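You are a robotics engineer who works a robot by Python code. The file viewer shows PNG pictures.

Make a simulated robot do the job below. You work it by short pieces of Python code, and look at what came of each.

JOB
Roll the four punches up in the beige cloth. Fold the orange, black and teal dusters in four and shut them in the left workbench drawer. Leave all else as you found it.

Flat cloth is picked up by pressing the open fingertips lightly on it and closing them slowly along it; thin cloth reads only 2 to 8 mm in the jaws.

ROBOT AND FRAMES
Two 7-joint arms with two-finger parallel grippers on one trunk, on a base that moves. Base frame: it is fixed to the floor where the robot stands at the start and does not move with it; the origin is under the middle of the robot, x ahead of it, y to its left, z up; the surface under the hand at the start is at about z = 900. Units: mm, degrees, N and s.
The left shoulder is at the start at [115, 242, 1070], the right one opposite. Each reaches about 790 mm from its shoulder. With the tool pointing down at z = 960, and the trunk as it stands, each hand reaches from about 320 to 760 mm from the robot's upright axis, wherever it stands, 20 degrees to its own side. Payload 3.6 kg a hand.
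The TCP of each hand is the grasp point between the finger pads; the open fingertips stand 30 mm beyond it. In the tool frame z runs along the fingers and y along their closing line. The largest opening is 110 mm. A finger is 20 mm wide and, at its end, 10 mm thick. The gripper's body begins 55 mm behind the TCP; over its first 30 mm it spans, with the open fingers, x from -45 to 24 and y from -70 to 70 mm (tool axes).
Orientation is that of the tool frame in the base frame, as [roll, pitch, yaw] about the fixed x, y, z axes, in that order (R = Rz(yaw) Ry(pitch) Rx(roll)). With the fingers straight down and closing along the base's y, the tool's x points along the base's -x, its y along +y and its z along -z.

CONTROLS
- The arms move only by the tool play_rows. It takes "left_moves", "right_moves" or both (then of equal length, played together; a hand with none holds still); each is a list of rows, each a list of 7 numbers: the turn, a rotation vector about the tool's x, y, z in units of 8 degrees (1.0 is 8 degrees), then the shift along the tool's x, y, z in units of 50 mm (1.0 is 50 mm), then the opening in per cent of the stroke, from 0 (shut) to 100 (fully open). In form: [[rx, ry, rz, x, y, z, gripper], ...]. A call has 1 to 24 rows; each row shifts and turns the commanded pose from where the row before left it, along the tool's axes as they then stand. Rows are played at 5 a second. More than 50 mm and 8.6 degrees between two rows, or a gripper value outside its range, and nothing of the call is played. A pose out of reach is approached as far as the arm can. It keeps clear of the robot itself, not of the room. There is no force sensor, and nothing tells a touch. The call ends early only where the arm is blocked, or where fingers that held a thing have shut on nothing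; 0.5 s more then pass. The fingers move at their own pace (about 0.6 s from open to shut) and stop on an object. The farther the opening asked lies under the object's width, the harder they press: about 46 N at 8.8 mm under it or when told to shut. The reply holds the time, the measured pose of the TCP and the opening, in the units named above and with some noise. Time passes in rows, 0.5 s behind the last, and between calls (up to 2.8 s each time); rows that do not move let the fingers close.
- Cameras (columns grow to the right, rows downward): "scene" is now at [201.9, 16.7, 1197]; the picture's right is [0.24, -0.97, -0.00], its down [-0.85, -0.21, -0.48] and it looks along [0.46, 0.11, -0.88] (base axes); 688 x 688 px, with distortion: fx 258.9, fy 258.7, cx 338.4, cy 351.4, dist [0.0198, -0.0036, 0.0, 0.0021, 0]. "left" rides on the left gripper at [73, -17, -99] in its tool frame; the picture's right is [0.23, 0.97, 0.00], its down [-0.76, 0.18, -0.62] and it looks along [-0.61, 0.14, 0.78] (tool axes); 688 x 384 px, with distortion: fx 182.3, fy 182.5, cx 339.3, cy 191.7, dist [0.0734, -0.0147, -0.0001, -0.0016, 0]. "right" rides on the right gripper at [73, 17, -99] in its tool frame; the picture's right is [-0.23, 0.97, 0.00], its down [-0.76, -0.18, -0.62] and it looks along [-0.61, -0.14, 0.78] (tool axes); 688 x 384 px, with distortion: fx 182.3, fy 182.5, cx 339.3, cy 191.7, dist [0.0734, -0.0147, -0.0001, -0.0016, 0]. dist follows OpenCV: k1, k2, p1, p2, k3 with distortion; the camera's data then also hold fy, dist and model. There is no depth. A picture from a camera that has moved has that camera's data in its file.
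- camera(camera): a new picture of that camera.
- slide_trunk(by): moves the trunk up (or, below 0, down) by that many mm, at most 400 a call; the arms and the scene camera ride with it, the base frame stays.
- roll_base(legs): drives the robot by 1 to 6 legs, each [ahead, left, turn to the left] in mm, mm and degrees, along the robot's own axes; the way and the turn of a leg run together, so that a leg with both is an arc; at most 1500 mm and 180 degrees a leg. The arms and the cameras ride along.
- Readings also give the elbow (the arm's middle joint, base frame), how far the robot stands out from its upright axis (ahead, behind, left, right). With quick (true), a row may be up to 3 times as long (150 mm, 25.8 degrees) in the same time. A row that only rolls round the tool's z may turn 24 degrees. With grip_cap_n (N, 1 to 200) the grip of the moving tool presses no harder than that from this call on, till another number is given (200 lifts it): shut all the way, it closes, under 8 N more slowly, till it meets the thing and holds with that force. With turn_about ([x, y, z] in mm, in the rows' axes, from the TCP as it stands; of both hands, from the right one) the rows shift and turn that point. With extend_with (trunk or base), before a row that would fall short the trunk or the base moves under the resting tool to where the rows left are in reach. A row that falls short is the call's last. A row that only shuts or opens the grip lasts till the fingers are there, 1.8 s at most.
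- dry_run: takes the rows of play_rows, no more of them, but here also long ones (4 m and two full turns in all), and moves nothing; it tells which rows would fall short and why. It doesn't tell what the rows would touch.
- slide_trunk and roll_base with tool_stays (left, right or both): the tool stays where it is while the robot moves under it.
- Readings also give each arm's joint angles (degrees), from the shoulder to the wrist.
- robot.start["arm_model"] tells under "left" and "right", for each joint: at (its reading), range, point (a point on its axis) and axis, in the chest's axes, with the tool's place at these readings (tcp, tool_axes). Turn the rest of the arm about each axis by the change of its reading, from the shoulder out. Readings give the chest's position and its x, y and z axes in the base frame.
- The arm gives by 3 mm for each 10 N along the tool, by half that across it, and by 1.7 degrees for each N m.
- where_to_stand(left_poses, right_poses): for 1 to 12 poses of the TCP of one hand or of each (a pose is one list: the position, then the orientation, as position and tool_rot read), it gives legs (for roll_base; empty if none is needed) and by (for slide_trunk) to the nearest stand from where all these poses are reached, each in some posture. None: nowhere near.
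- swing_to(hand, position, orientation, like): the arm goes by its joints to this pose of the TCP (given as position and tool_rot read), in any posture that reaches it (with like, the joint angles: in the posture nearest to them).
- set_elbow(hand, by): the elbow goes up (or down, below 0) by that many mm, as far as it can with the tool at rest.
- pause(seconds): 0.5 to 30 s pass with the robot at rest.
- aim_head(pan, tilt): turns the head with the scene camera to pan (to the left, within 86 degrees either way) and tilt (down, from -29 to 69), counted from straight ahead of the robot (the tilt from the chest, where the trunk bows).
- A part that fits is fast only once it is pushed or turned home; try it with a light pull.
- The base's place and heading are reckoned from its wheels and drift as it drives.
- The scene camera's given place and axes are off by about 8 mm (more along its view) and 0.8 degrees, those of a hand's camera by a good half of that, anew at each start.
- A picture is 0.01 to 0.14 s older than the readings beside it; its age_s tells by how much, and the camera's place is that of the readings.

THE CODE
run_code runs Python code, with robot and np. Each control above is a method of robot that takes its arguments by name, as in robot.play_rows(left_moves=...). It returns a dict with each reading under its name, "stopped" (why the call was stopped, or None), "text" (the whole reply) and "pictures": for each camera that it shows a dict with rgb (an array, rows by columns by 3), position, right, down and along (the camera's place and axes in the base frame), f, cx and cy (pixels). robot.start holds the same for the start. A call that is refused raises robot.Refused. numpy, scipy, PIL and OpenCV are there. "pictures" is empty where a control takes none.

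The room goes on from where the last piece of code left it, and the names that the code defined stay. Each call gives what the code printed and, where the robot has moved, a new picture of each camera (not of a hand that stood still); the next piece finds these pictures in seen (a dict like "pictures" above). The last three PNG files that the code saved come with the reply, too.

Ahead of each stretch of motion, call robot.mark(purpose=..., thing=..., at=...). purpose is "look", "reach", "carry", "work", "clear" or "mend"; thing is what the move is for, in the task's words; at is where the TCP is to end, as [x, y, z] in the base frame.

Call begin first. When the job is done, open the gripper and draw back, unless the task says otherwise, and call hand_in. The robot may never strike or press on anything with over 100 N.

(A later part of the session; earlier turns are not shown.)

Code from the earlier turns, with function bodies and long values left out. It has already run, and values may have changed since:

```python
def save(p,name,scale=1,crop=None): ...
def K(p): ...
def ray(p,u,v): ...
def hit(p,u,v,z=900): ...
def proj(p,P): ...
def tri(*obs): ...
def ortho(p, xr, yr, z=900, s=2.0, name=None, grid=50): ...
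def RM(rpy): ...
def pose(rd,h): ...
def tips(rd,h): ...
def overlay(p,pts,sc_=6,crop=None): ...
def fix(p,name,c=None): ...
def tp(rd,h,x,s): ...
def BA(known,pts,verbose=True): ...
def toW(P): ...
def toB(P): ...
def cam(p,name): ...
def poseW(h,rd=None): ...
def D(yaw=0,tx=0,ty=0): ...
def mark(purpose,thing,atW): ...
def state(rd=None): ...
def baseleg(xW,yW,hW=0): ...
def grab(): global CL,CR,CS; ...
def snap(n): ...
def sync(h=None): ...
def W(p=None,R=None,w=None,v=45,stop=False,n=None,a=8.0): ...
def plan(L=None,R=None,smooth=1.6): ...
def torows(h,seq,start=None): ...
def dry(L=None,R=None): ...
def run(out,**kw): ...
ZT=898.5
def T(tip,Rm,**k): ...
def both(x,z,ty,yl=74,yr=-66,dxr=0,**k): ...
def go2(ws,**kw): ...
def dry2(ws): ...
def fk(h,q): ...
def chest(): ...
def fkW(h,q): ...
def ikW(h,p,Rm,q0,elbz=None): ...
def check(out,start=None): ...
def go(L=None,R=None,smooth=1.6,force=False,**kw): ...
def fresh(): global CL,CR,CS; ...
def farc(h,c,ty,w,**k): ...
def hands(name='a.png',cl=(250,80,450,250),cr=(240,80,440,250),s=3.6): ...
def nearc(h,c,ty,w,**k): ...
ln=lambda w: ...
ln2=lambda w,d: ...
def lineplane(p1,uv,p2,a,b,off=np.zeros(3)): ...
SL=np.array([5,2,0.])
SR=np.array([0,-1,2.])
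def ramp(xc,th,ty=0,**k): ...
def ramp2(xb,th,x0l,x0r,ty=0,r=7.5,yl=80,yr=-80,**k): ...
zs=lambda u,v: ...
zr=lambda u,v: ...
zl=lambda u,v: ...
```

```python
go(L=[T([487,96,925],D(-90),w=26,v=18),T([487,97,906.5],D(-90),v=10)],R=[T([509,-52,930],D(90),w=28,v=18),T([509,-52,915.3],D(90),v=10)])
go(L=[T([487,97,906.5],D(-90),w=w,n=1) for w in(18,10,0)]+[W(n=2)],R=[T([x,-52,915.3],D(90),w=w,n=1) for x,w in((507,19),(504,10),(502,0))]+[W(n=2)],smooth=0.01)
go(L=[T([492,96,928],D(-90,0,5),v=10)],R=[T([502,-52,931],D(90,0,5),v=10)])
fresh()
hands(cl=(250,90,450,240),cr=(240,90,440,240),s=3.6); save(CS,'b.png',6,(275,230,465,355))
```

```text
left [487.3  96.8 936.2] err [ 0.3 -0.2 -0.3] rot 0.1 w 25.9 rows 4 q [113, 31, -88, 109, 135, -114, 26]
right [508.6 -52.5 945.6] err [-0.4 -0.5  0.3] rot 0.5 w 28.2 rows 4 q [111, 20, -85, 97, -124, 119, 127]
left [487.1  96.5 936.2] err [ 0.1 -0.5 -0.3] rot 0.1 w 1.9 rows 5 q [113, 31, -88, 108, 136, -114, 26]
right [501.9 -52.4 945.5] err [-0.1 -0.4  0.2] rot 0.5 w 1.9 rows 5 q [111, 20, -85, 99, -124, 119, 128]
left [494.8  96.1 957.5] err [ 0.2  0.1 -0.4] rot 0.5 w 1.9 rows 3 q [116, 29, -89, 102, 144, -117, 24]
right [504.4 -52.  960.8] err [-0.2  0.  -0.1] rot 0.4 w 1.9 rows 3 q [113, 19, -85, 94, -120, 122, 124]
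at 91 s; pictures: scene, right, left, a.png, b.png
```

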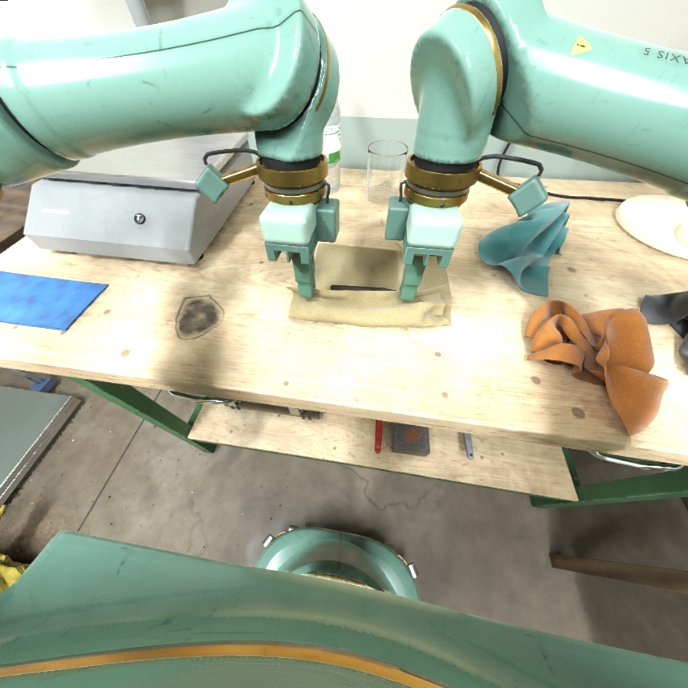

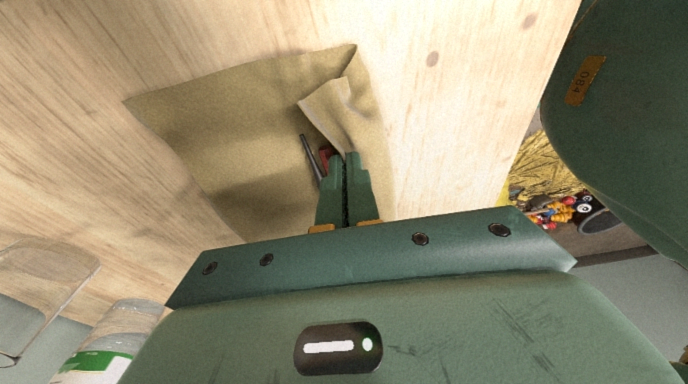

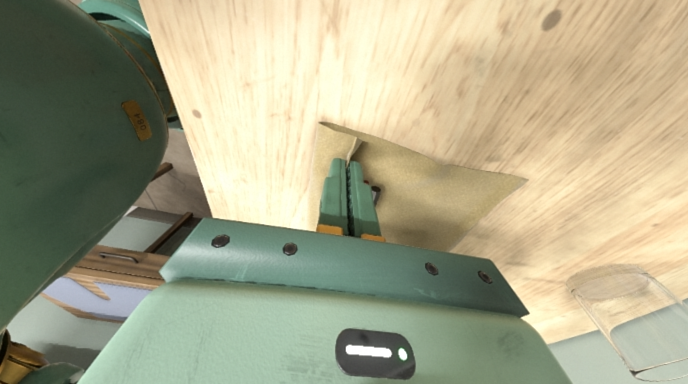

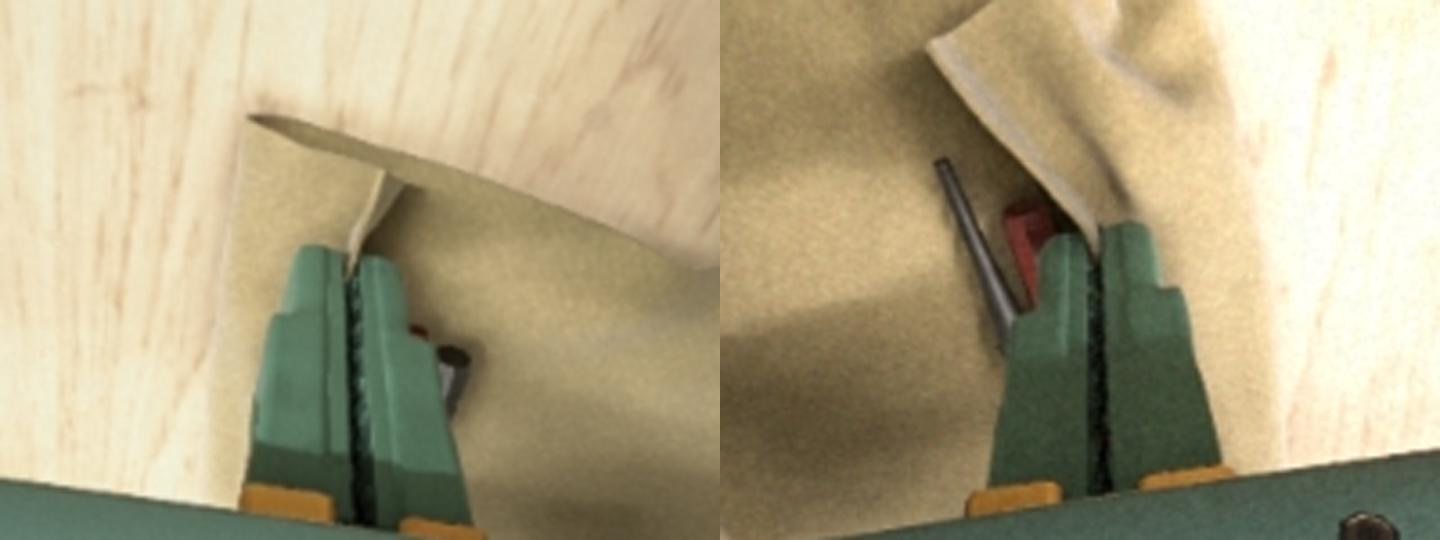

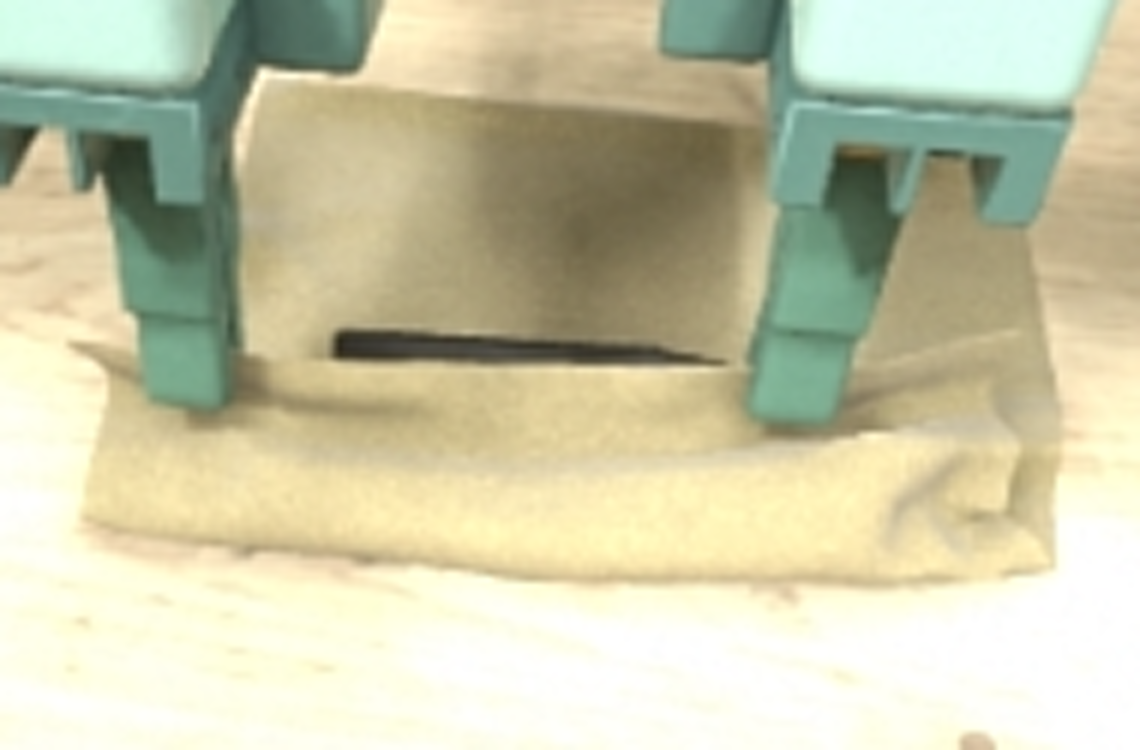

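```python
mark('work','punches in the beige cloth',[672,96,960])
go(L=[T([600,96,929],D(-90,0,8),v=11)],R=[T([606,-52,932],D(90,0,8),v=11)])
fresh()
hands(cl=(170,60,470,240),cr=(220,30,520,210),s=2.4); save(CS,'b.png',6,(275,215,465,335))
```

```text
left [604.4  95.9 958.3] err [ 0.2 -0.1 -0.4] rot 0.2 w 1.9 rows 10 q [113, 16, -88, 66, 146, -127, 6]
right [609.7 -52.7 961.8] err [-0.4 -0.7  0.1] rot 0.5 w 1.9 rows 10 q [116, 6, -93, 56, -117, 123, 97]
at 94 s; pictures: scene, right, left, a.png, b.png
```

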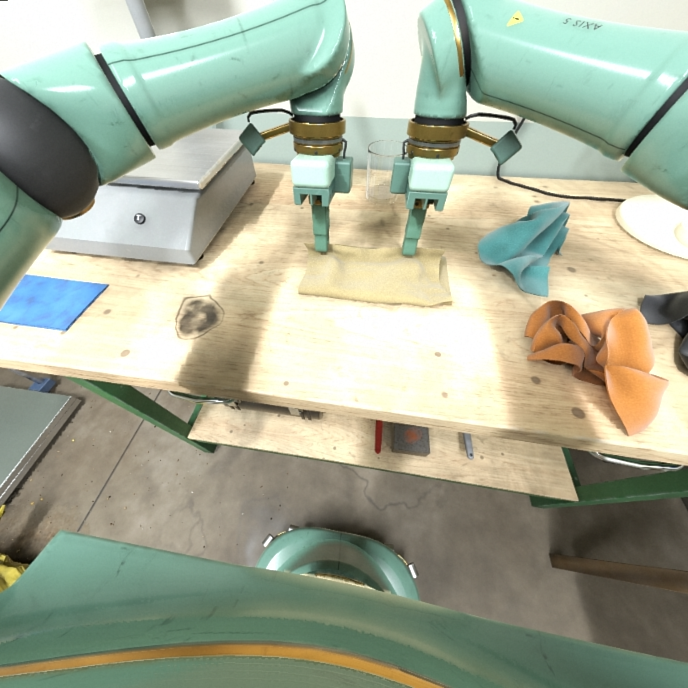

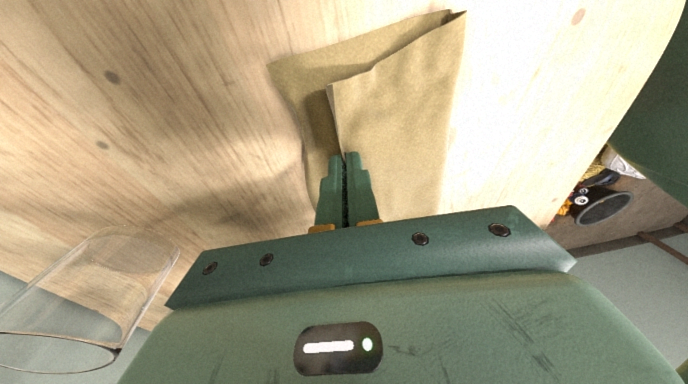

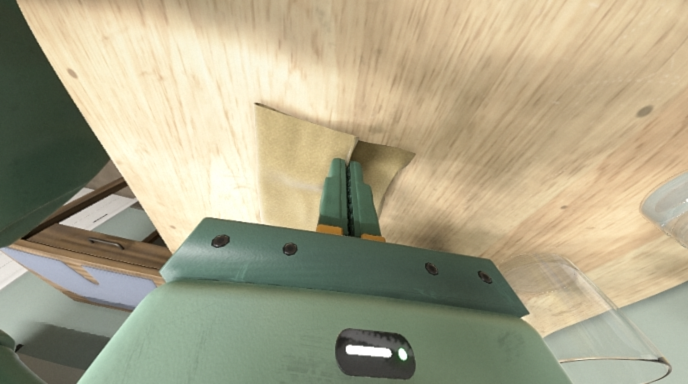

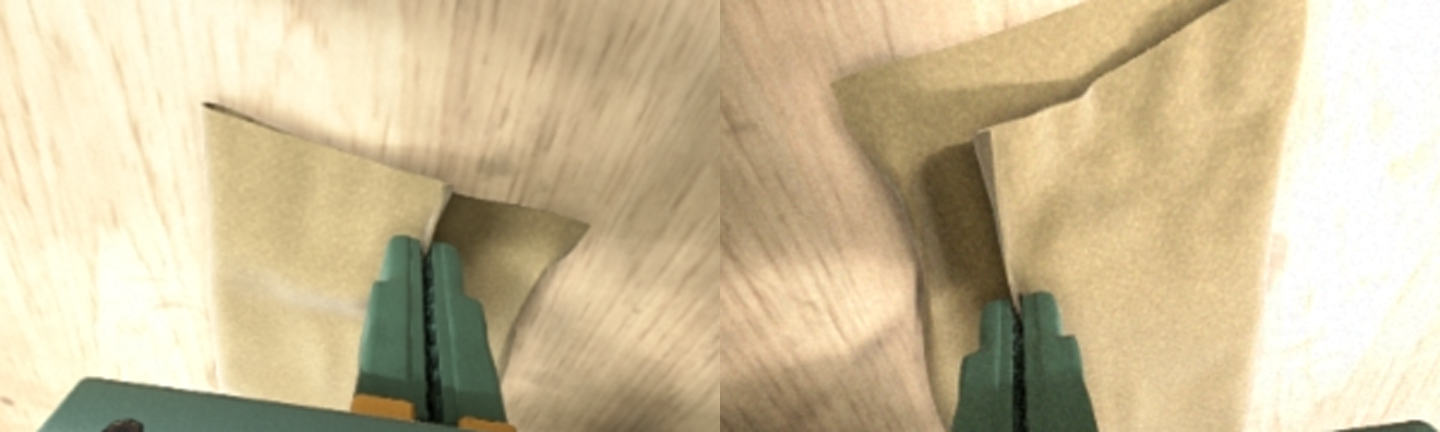

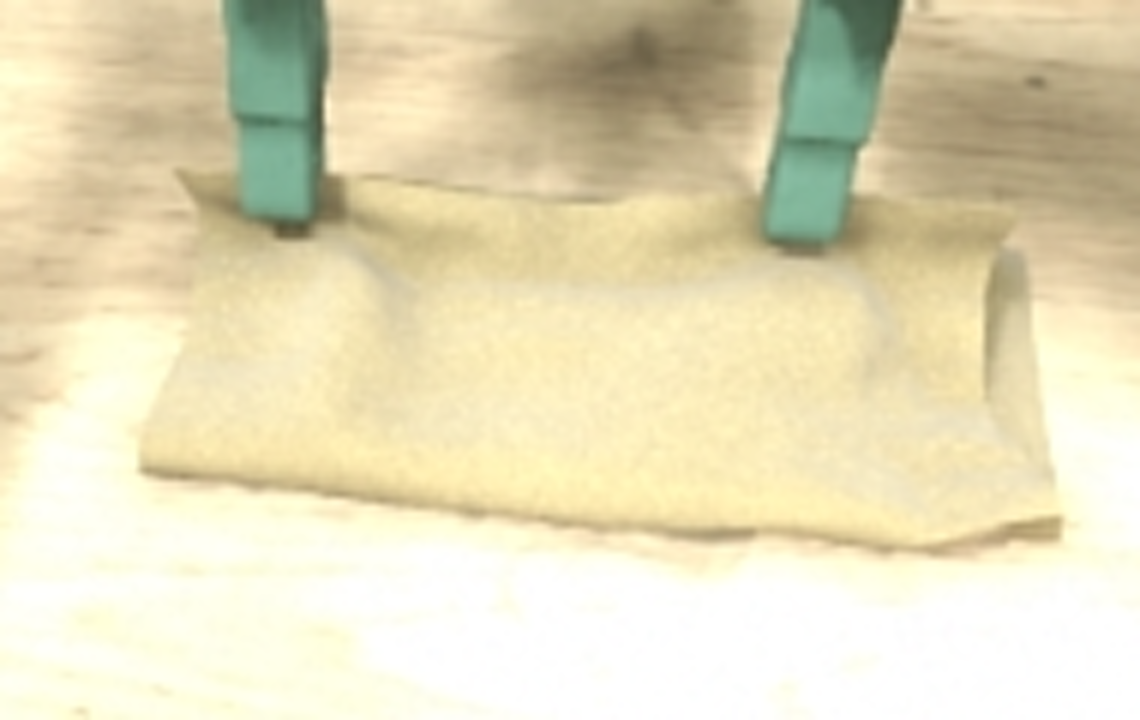

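```python
print('L fold',hit(CL,256,103,ZT+2).round(),hit(CL,262,215,ZT+8).round(),'corner',hit(CL,415,154,ZT+1.5).round(),hit(CL,383,205,ZT+1.5).round())
print('R fold',hit(CR,465,12,ZT+6).round(),hit(CR,442,205,ZT+10).round(),'corner',hit(CR,267,64,ZT+4).round(),hit(CR,302,165,ZT+4).round())
dry(L=[T([672,96,929],D(-90,0,2))],R=[T([672,-52,932],D(90,0,2))])
```

```text
L fold [516. 119. 900.] [517. -10. 906.] corner [657. 113. 900.] [652.  49. 900.]
R fold [ 510. -118.  904.] [505.  48. 908.] corner [ 640. -123.  902.] [645. -46. 902.]
every row is in reach
at 94 s; pictures: scene
```

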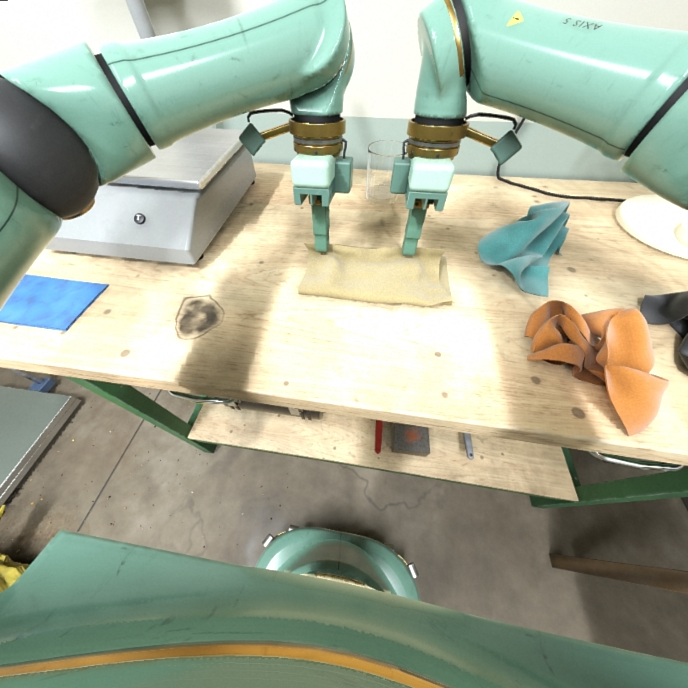

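```python
go(L=[T([667,96,928],D(-90,0,2),v=11,stop=True),T([630,96,965],D(-90,0,0),v=30),T([500,96,965],D(-90,0,-8),v=35),T([442,96,925],D(-90,0,-16),v=25),T([428,96,909],D(-90,0,-18),v=12)],
   R=[T([669,-52,931],D(90,0,2),v=11,stop=True),T([630,-52,968],D(90,0,0),v=30),T([495,-52,968],D(90,0,-8),v=35),T([433,-52,928],D(90,0,-16),v=25),T([417,-52,912],D(90,0,-18),v=12)])
fresh()
ortho(CS,(380,700),(-150,150),ZT+5,3.5,'a.png',grid=20)
```

```text
left [419.3  96.1 937.3] err [ 0.6  0.1 -0.2] rot 0.3 w 1.8 rows 17 q [118, 33, -91, 135, 120, -110, 48]
right [407.3 -52.6 940. ] err [-0.4 -0.6 -0.5] rot 0.3 w 1.8 rows 17 q [113, 22, -86, 131, -138, 119, 157]
at 97 s; pictures: scene, right, left, a.png
```

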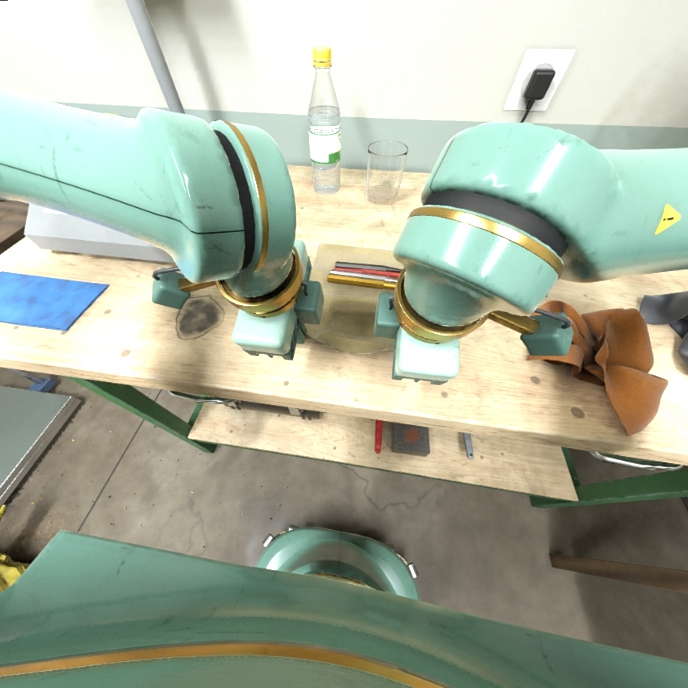

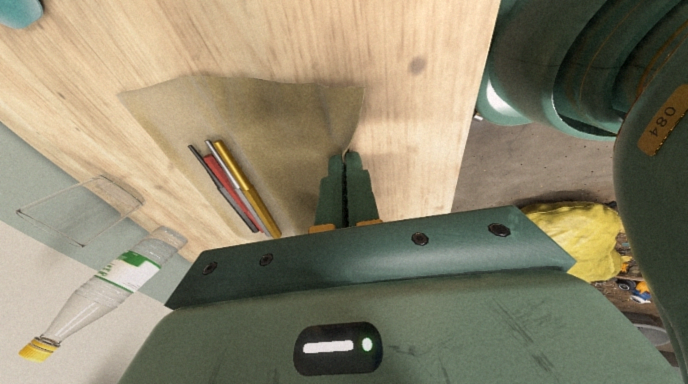

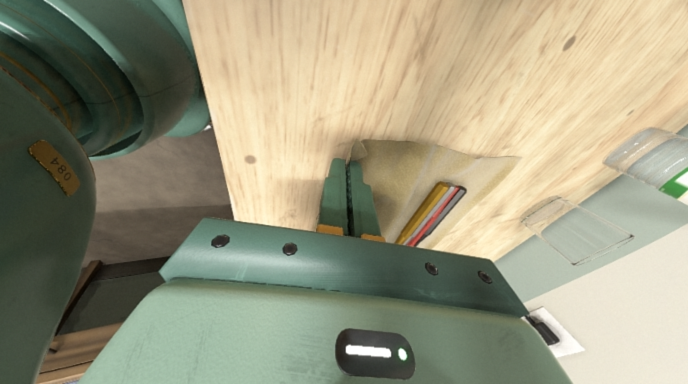

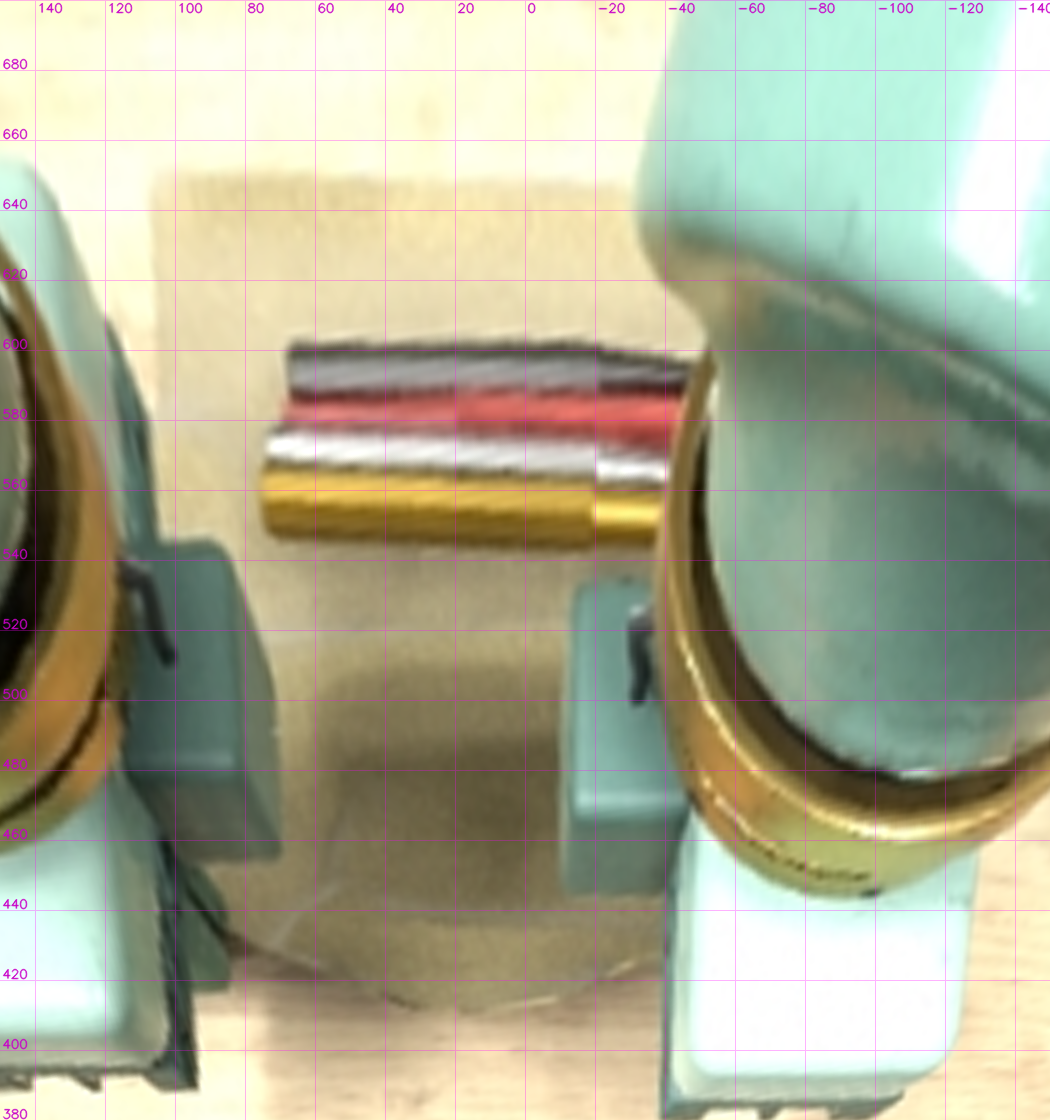

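```python
go(L=[T([416,101,907],D(-90,0,-18),v=10,stop=True),T([414,101,908],D(-90,0,-18),w=16),T([402,100,930],D(-90,0,-12),w=21,v=20)],
   R=[T([413,-55,910],D(90,0,-18),v=10,stop=True),T([411,-55,911],D(90,0,-18),w=16),T([399,-56,933],D(90,0,-12),w=21,v=20)])
mark('reach','far edge of the beige cloth',[648,70,930])
go(L=[T([440,95,955],D(-90,0,-8)),T([630,72,950],D(-90,0,2)),T([646,70,922],D(-90,0,2),v=20)],R=[T([435,-60,958],D(90,0,-8)),T([620,-76,953],D(90,0,2)),T([635,-78,925],D(90,0,2),v=20)])
fresh()
ortho(CL,(540,690),(-20,140),ZT+1.5,6,'a.png',grid=10)
ortho(CR,(540,690),(-150,10),ZT+4,6,'b.png',grid=10)
ortho(CS,(380,700),(-150,150),ZT+3,3.5,'c.png',grid=20)
```

```text
left [396.3  99.9 959.2] err [ 0.6 -0.1 -0.1] rot 0.3 w 20.8 rows 5 q [122, 34, -89, 135, 130, -109, 46]
right [392.6 -56.3 962.5] err [-0.2 -0.3  0.2] rot 0.2 w 20.8 rows 5 q [114, 22, -81, 129, -130, 122, 154]
left [647.6  69.8 951.4] err [ 0.5 -0.2 -0.6] rot 0.3 w 20.8 rows 7 q [111, 8, -85, 52, 135, -123, -2]
right [636.  -78.8 955.2] err [-0.  -0.8  0.2] rot 0.5 w 20.8 rows 7 q [115, 10, -93, 57, -119, 117, 98]
at 101 s; pictures: scene, right, left, a.png, b.png, c.png
```

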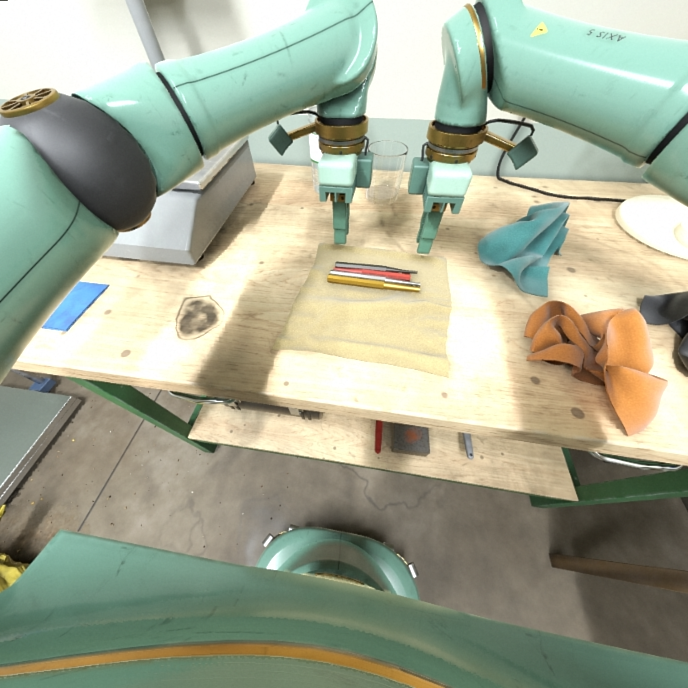

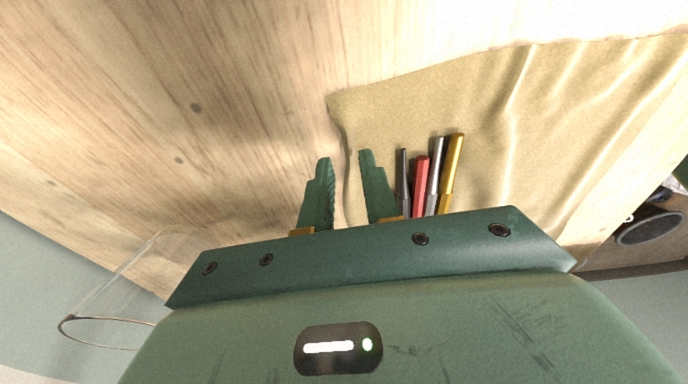

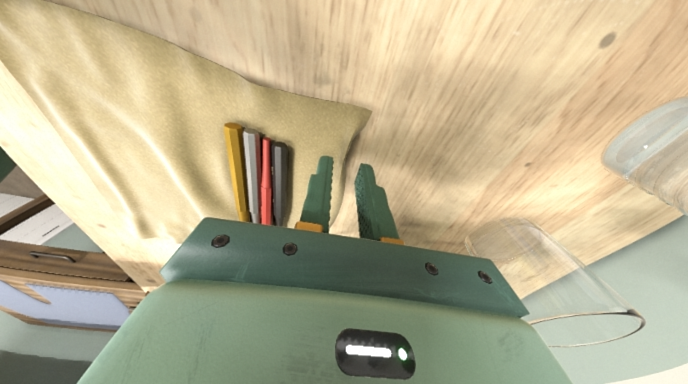

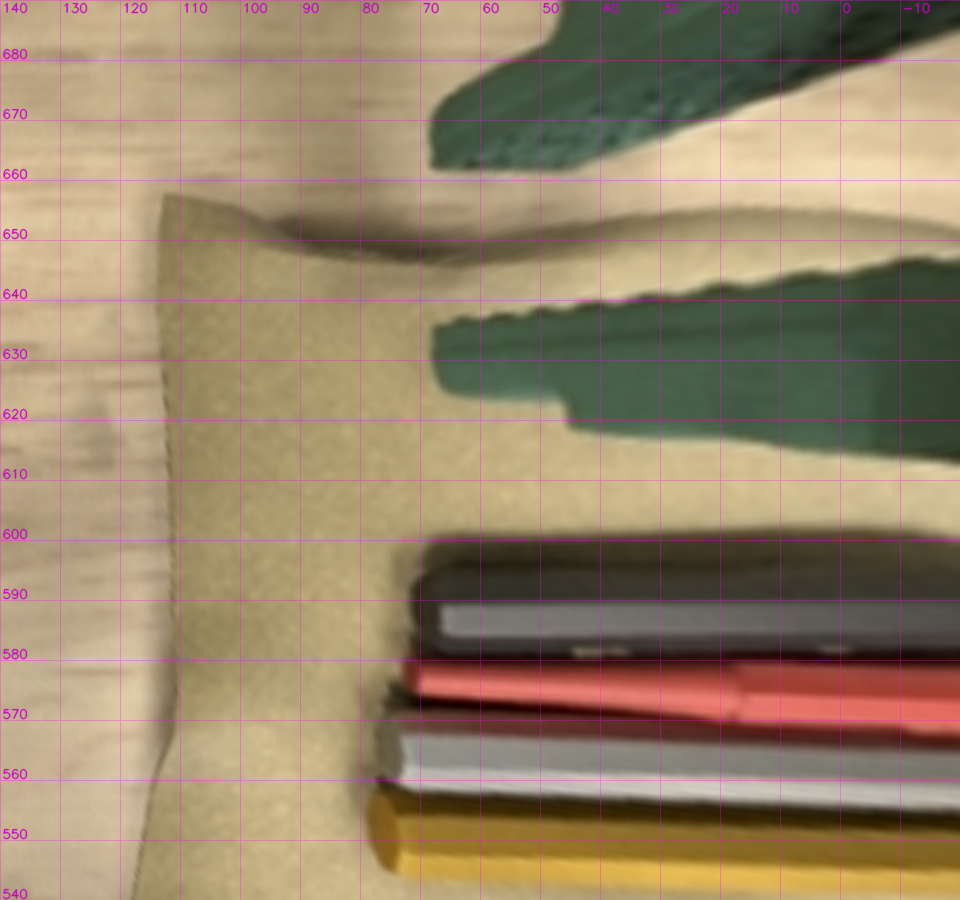

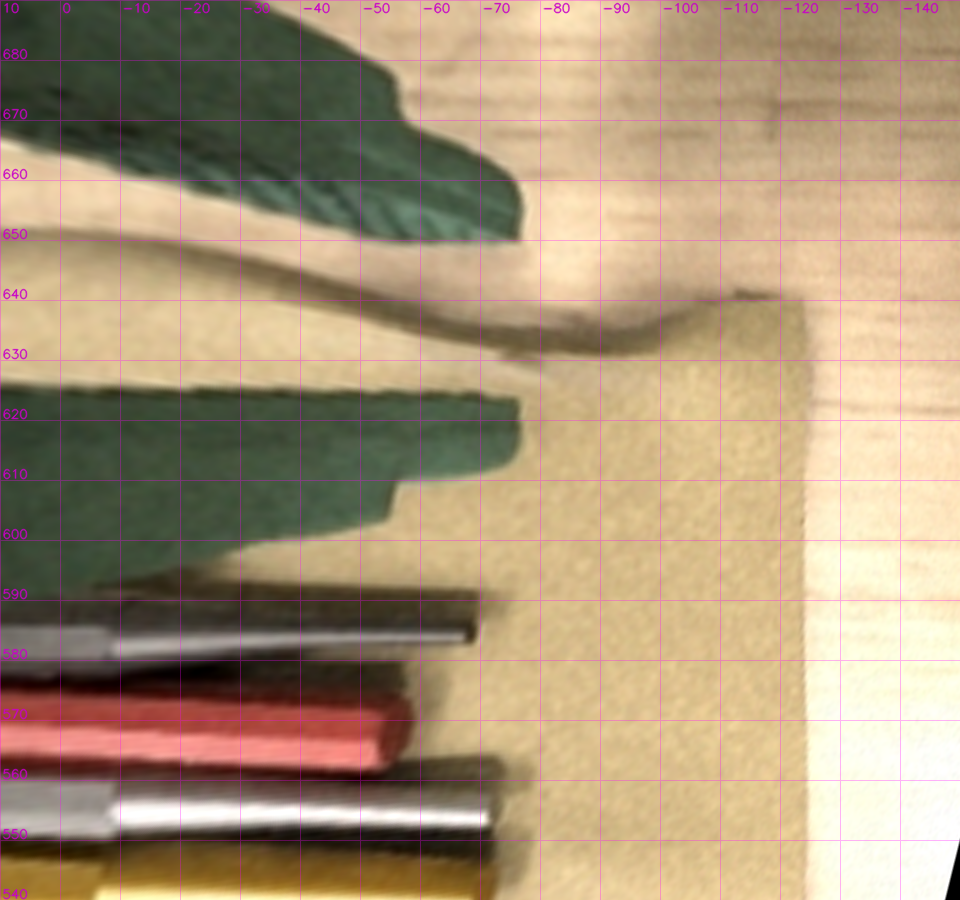

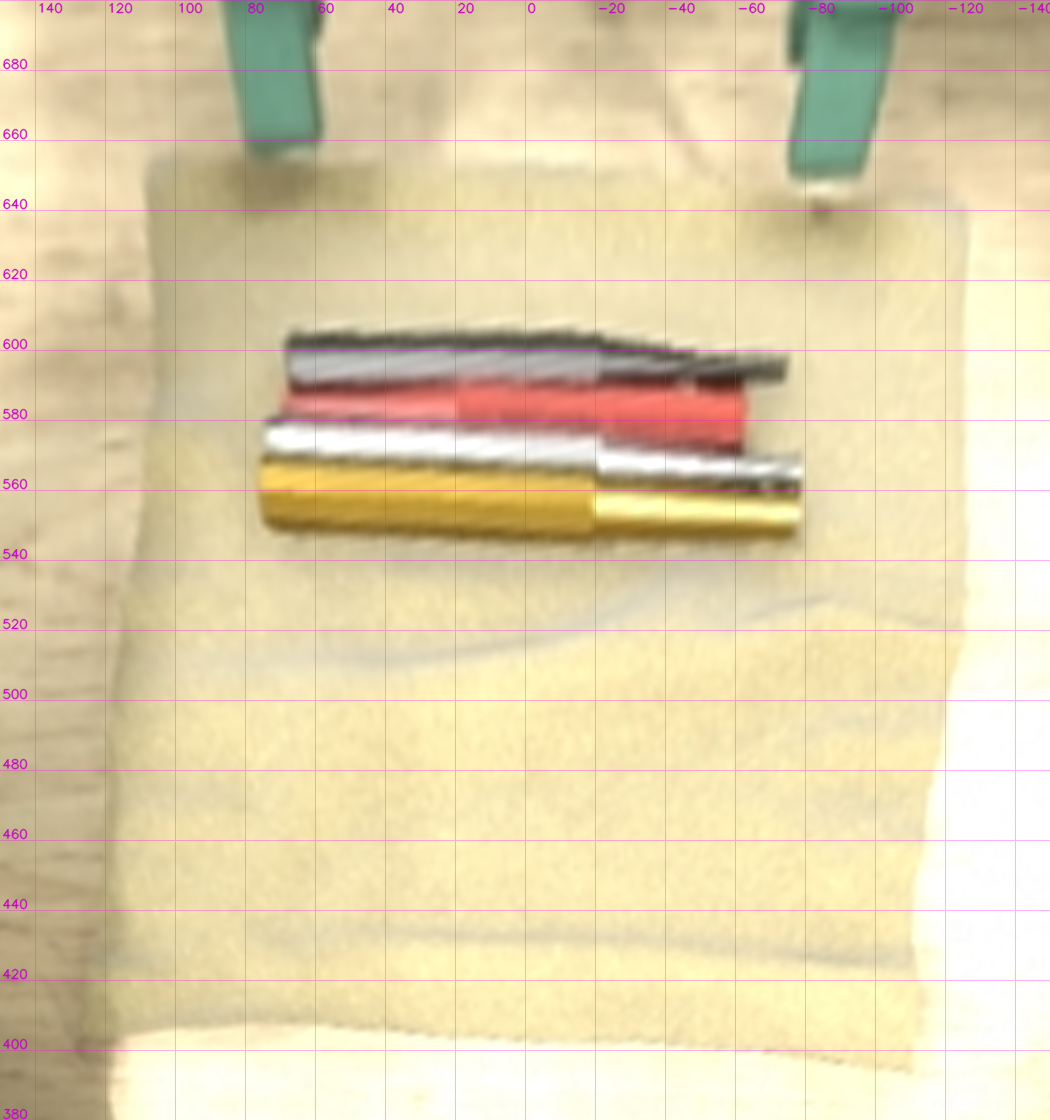

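```python
go(L=[T([647,70,907],D(-90,0,2),w=21,v=14),T([647,70,897.5],D(-90,0,2),v=6)],R=[T([633,-76,910],D(90,0,2),w=21,v=14),T([633,-76,901],D(90,0,2),v=6)])
mark('work','beige cloth over the punches',[545,70,943])
go(L=[T([647-d,70,897.5],D(-90,0,2),w=w,n=1) for d,w in((2,16),(4,11),(6,6),(8,0))]+[W(n=2)],R=[T([633-d,-76,901],D(90,0,2),w=w,n=1) for d,w in((2,16),(4,11),(6,6),(8,0))]+[W(n=2)],smooth=0.01)
ws=[ramp2(593,th,x,x-9,ty,yl=70,yr=-76,v=12) for th,x,ty in((25,638,0),(55,637,-5),(90,637,-15),(125,638,-30),(158,643,-46))]
go2(ws)
fresh()
hands(cl=(270,70,470,240),cr=(220,70,420,240),s=3.6); save(CS,'b.png',6,(275,215,465,335))
```

```text
left [648.4  69.9 929.2] err [ 0.3 -0.1  1.7] rot 0.5 w 20.8 rows 3 q [108, 8, -84, 53, 131, -120, -4]
right [633.9 -76.6 933.2] err [-0.2 -0.6  2.2] rot 0.6 w 20.8 rows 3 q [113, 10, -93, 59, -120, 114, 100]
left [640.5  69.8 929.6] err [ 0.5 -0.2  2.1] rot 0.4 w 2.2 rows 6 q [108, 10, -85, 57, 132, -120, -2]
right [626.4 -76.8 933.5] err [ 0.3 -0.8  2.5] rot 0.3 w 2.2 rows 6 q [113, 11, -93, 62, -120, 115, 102]
left [547.4  69.6 945.5] err [ 0.3 -0.4 -0.8] rot 0.2 w 2.1 rows 11 q [111, 28, -93, 123, 84, -112, 43]
right [550.9 -76.2 945.6] err [ 0.5 -0.2  0.2] rot 0.4 w 1.9 rows 11 q [116, 27, -99, 122, -163, 105, 155]
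at 106 s; pictures: scene, right, left, a.png, b.png
```

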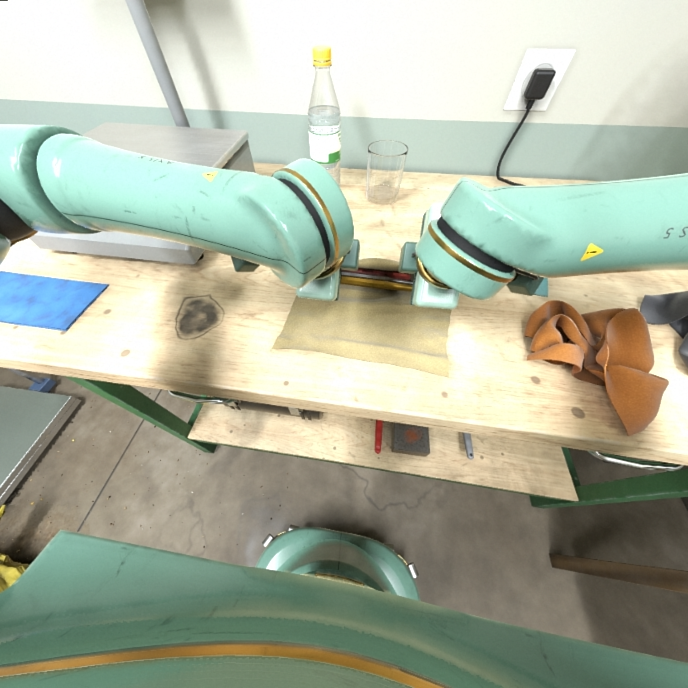

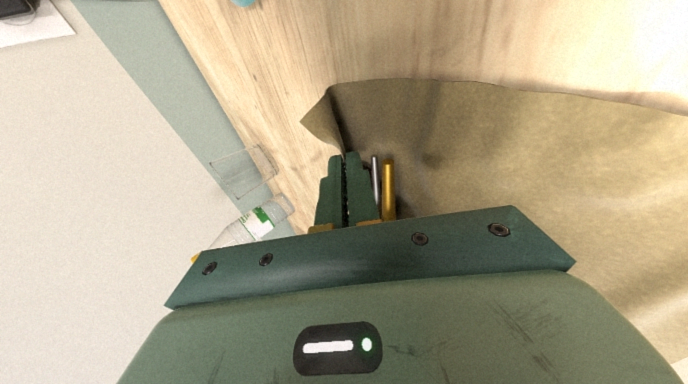

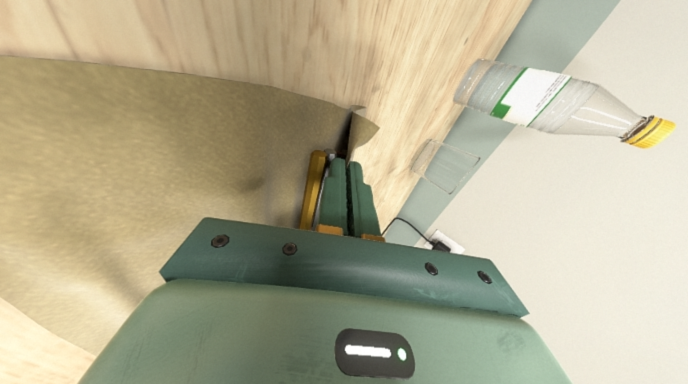

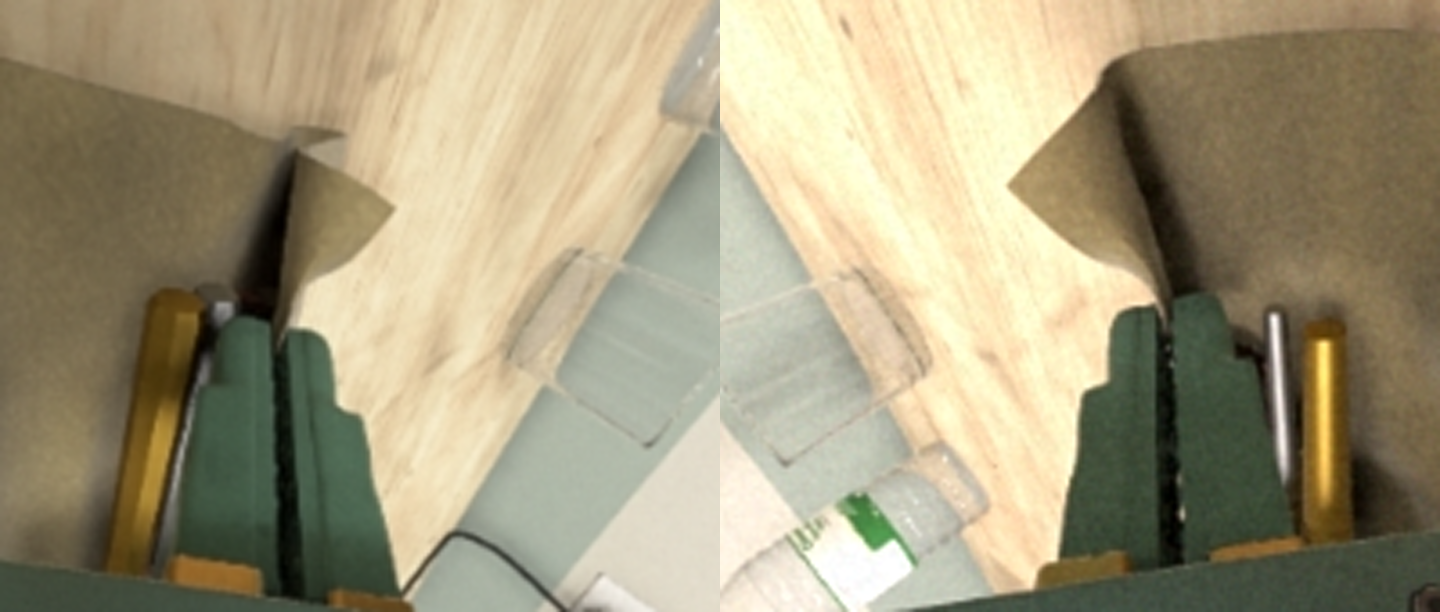

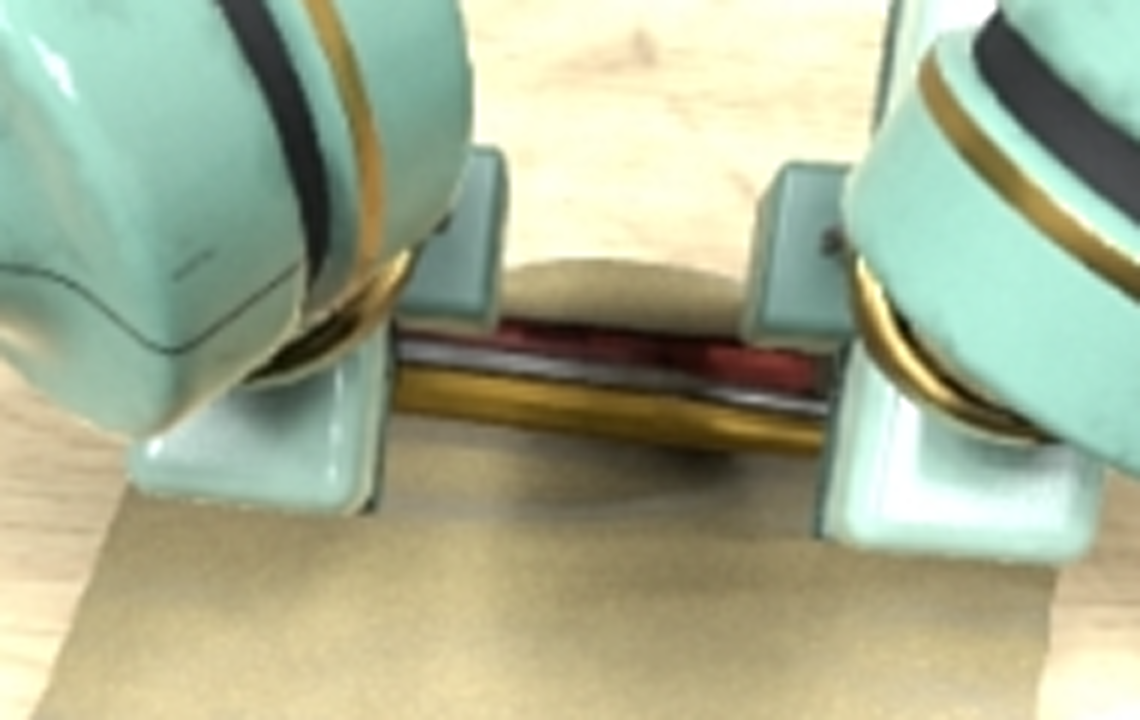

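```python
ws=[both(554,923,-38,yl=72,yr=-78,dxr=5,v=8,stop=True),both(553,926,-38,yl=72,yr=-78,dxr=5,w=10),both(535,926,-28,yl=72,yr=-78,dxr=5,w=14,v=12),both(500,945,-12,yl=78,yr=-72,w=20,v=30)]
go2(ws)
mark('reach','near edge of the beige cloth',[415,80,930])
go2([both(430,945,-2,yl=80,yr=-68,w=21),both(416,922,-2,yl=80,yr=-68,dxr=-6,v=20)])
fresh()
hands(cl=(320,90,560,240),cr=(130,90,370,240),s=3); save(CS,'b.png',6,(275,215,465,335))
```

```text
left [493.8  78.  974.1] err [ 0.1  0.  -0.2] rot 0.3 w 20.2 rows 7 q [120, 29, -88, 112, 129, -112, 30]
right [488.5 -72.1 976.8] err [-0.3 -0.1 -0. ] rot 0.2 w 20.1 rows 7 q [118, 26, -86, 112, -127, 115, 137]
left [415.5  80.3 951.2] err [ 0.6  0.3 -0.8] rot 0.4 w 20.2 rows 3 q [119, 30, -90, 123, 136, -109, 38]
right [404.4 -68.5 954.5] err [ 0.4 -0.5  0. ] rot 0.2 w 20.1 rows 3 q [112, 26, -82, 123, -121, 119, 147]
at 109 s; pictures: scene, right, left, a.png, b.png
```

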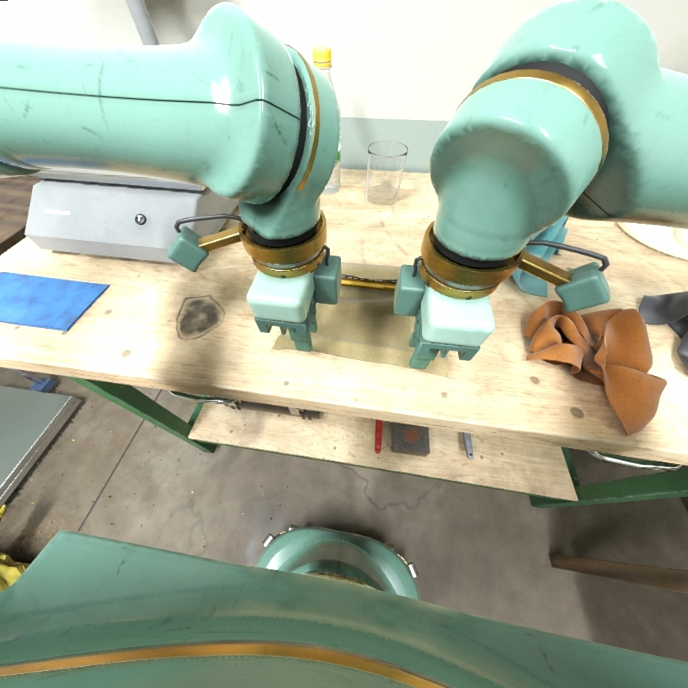

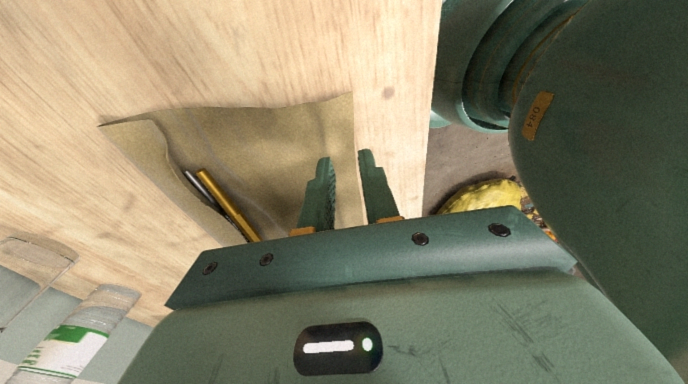

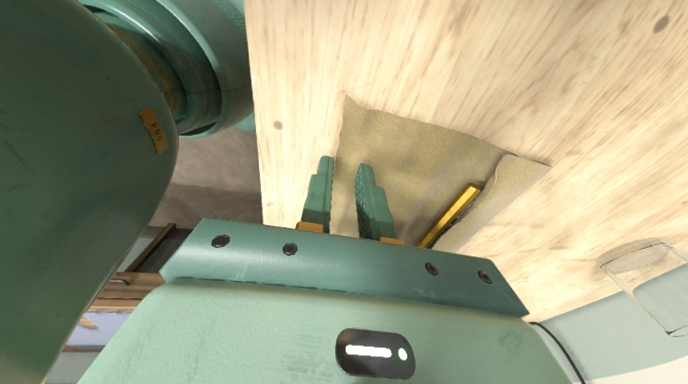

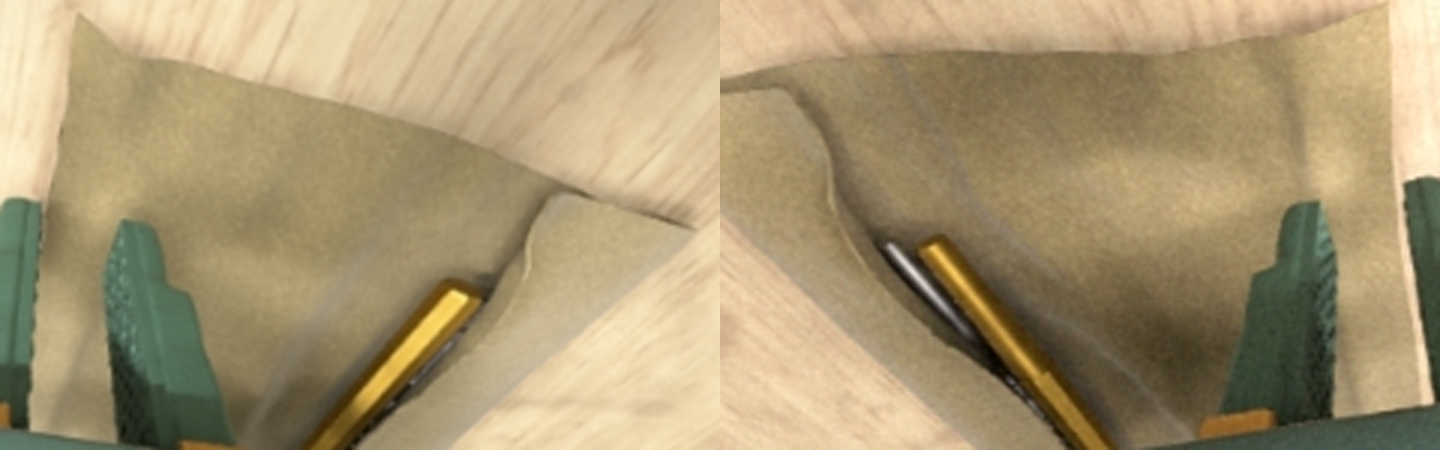

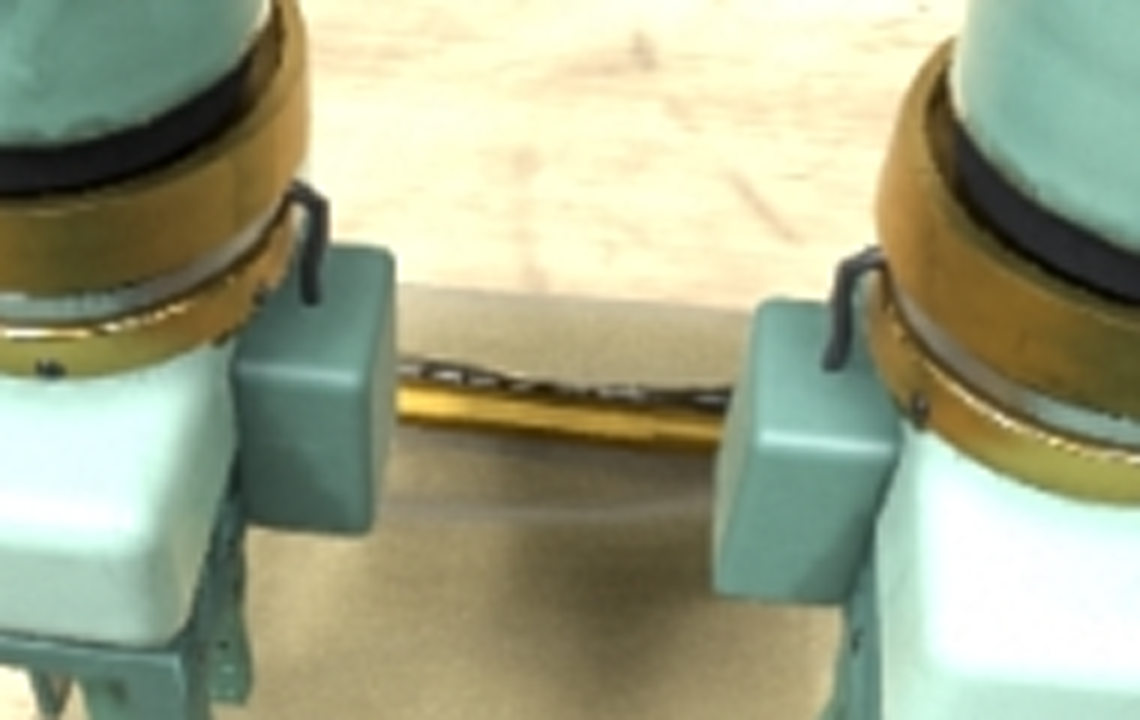

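```python
ortho(CL,(370,640),(-20,150),ZT+1.5,4,'a.png',grid=20)
ortho(CR,(370,640),(-150,20),ZT+4,4,'b.png',grid=20)
print('yellow head',hit(CL,473,189,ZT+8).round(),'tip',hit(CR,201,172,ZT+10.5).round(),'far fold',hit(CL,551,165,ZT+4).round(),hit(CR,97,126,ZT+6).round(),hit(CS,370,264,ZT+12).round())
```

```text
yellow head [549.  74. 906.] tip [540. -76. 909.] far fold [602. 109. 902.] [ 593. -127.  904.] [594.   7. 910.]
at 109 s; pictures: a.png, b.png
```

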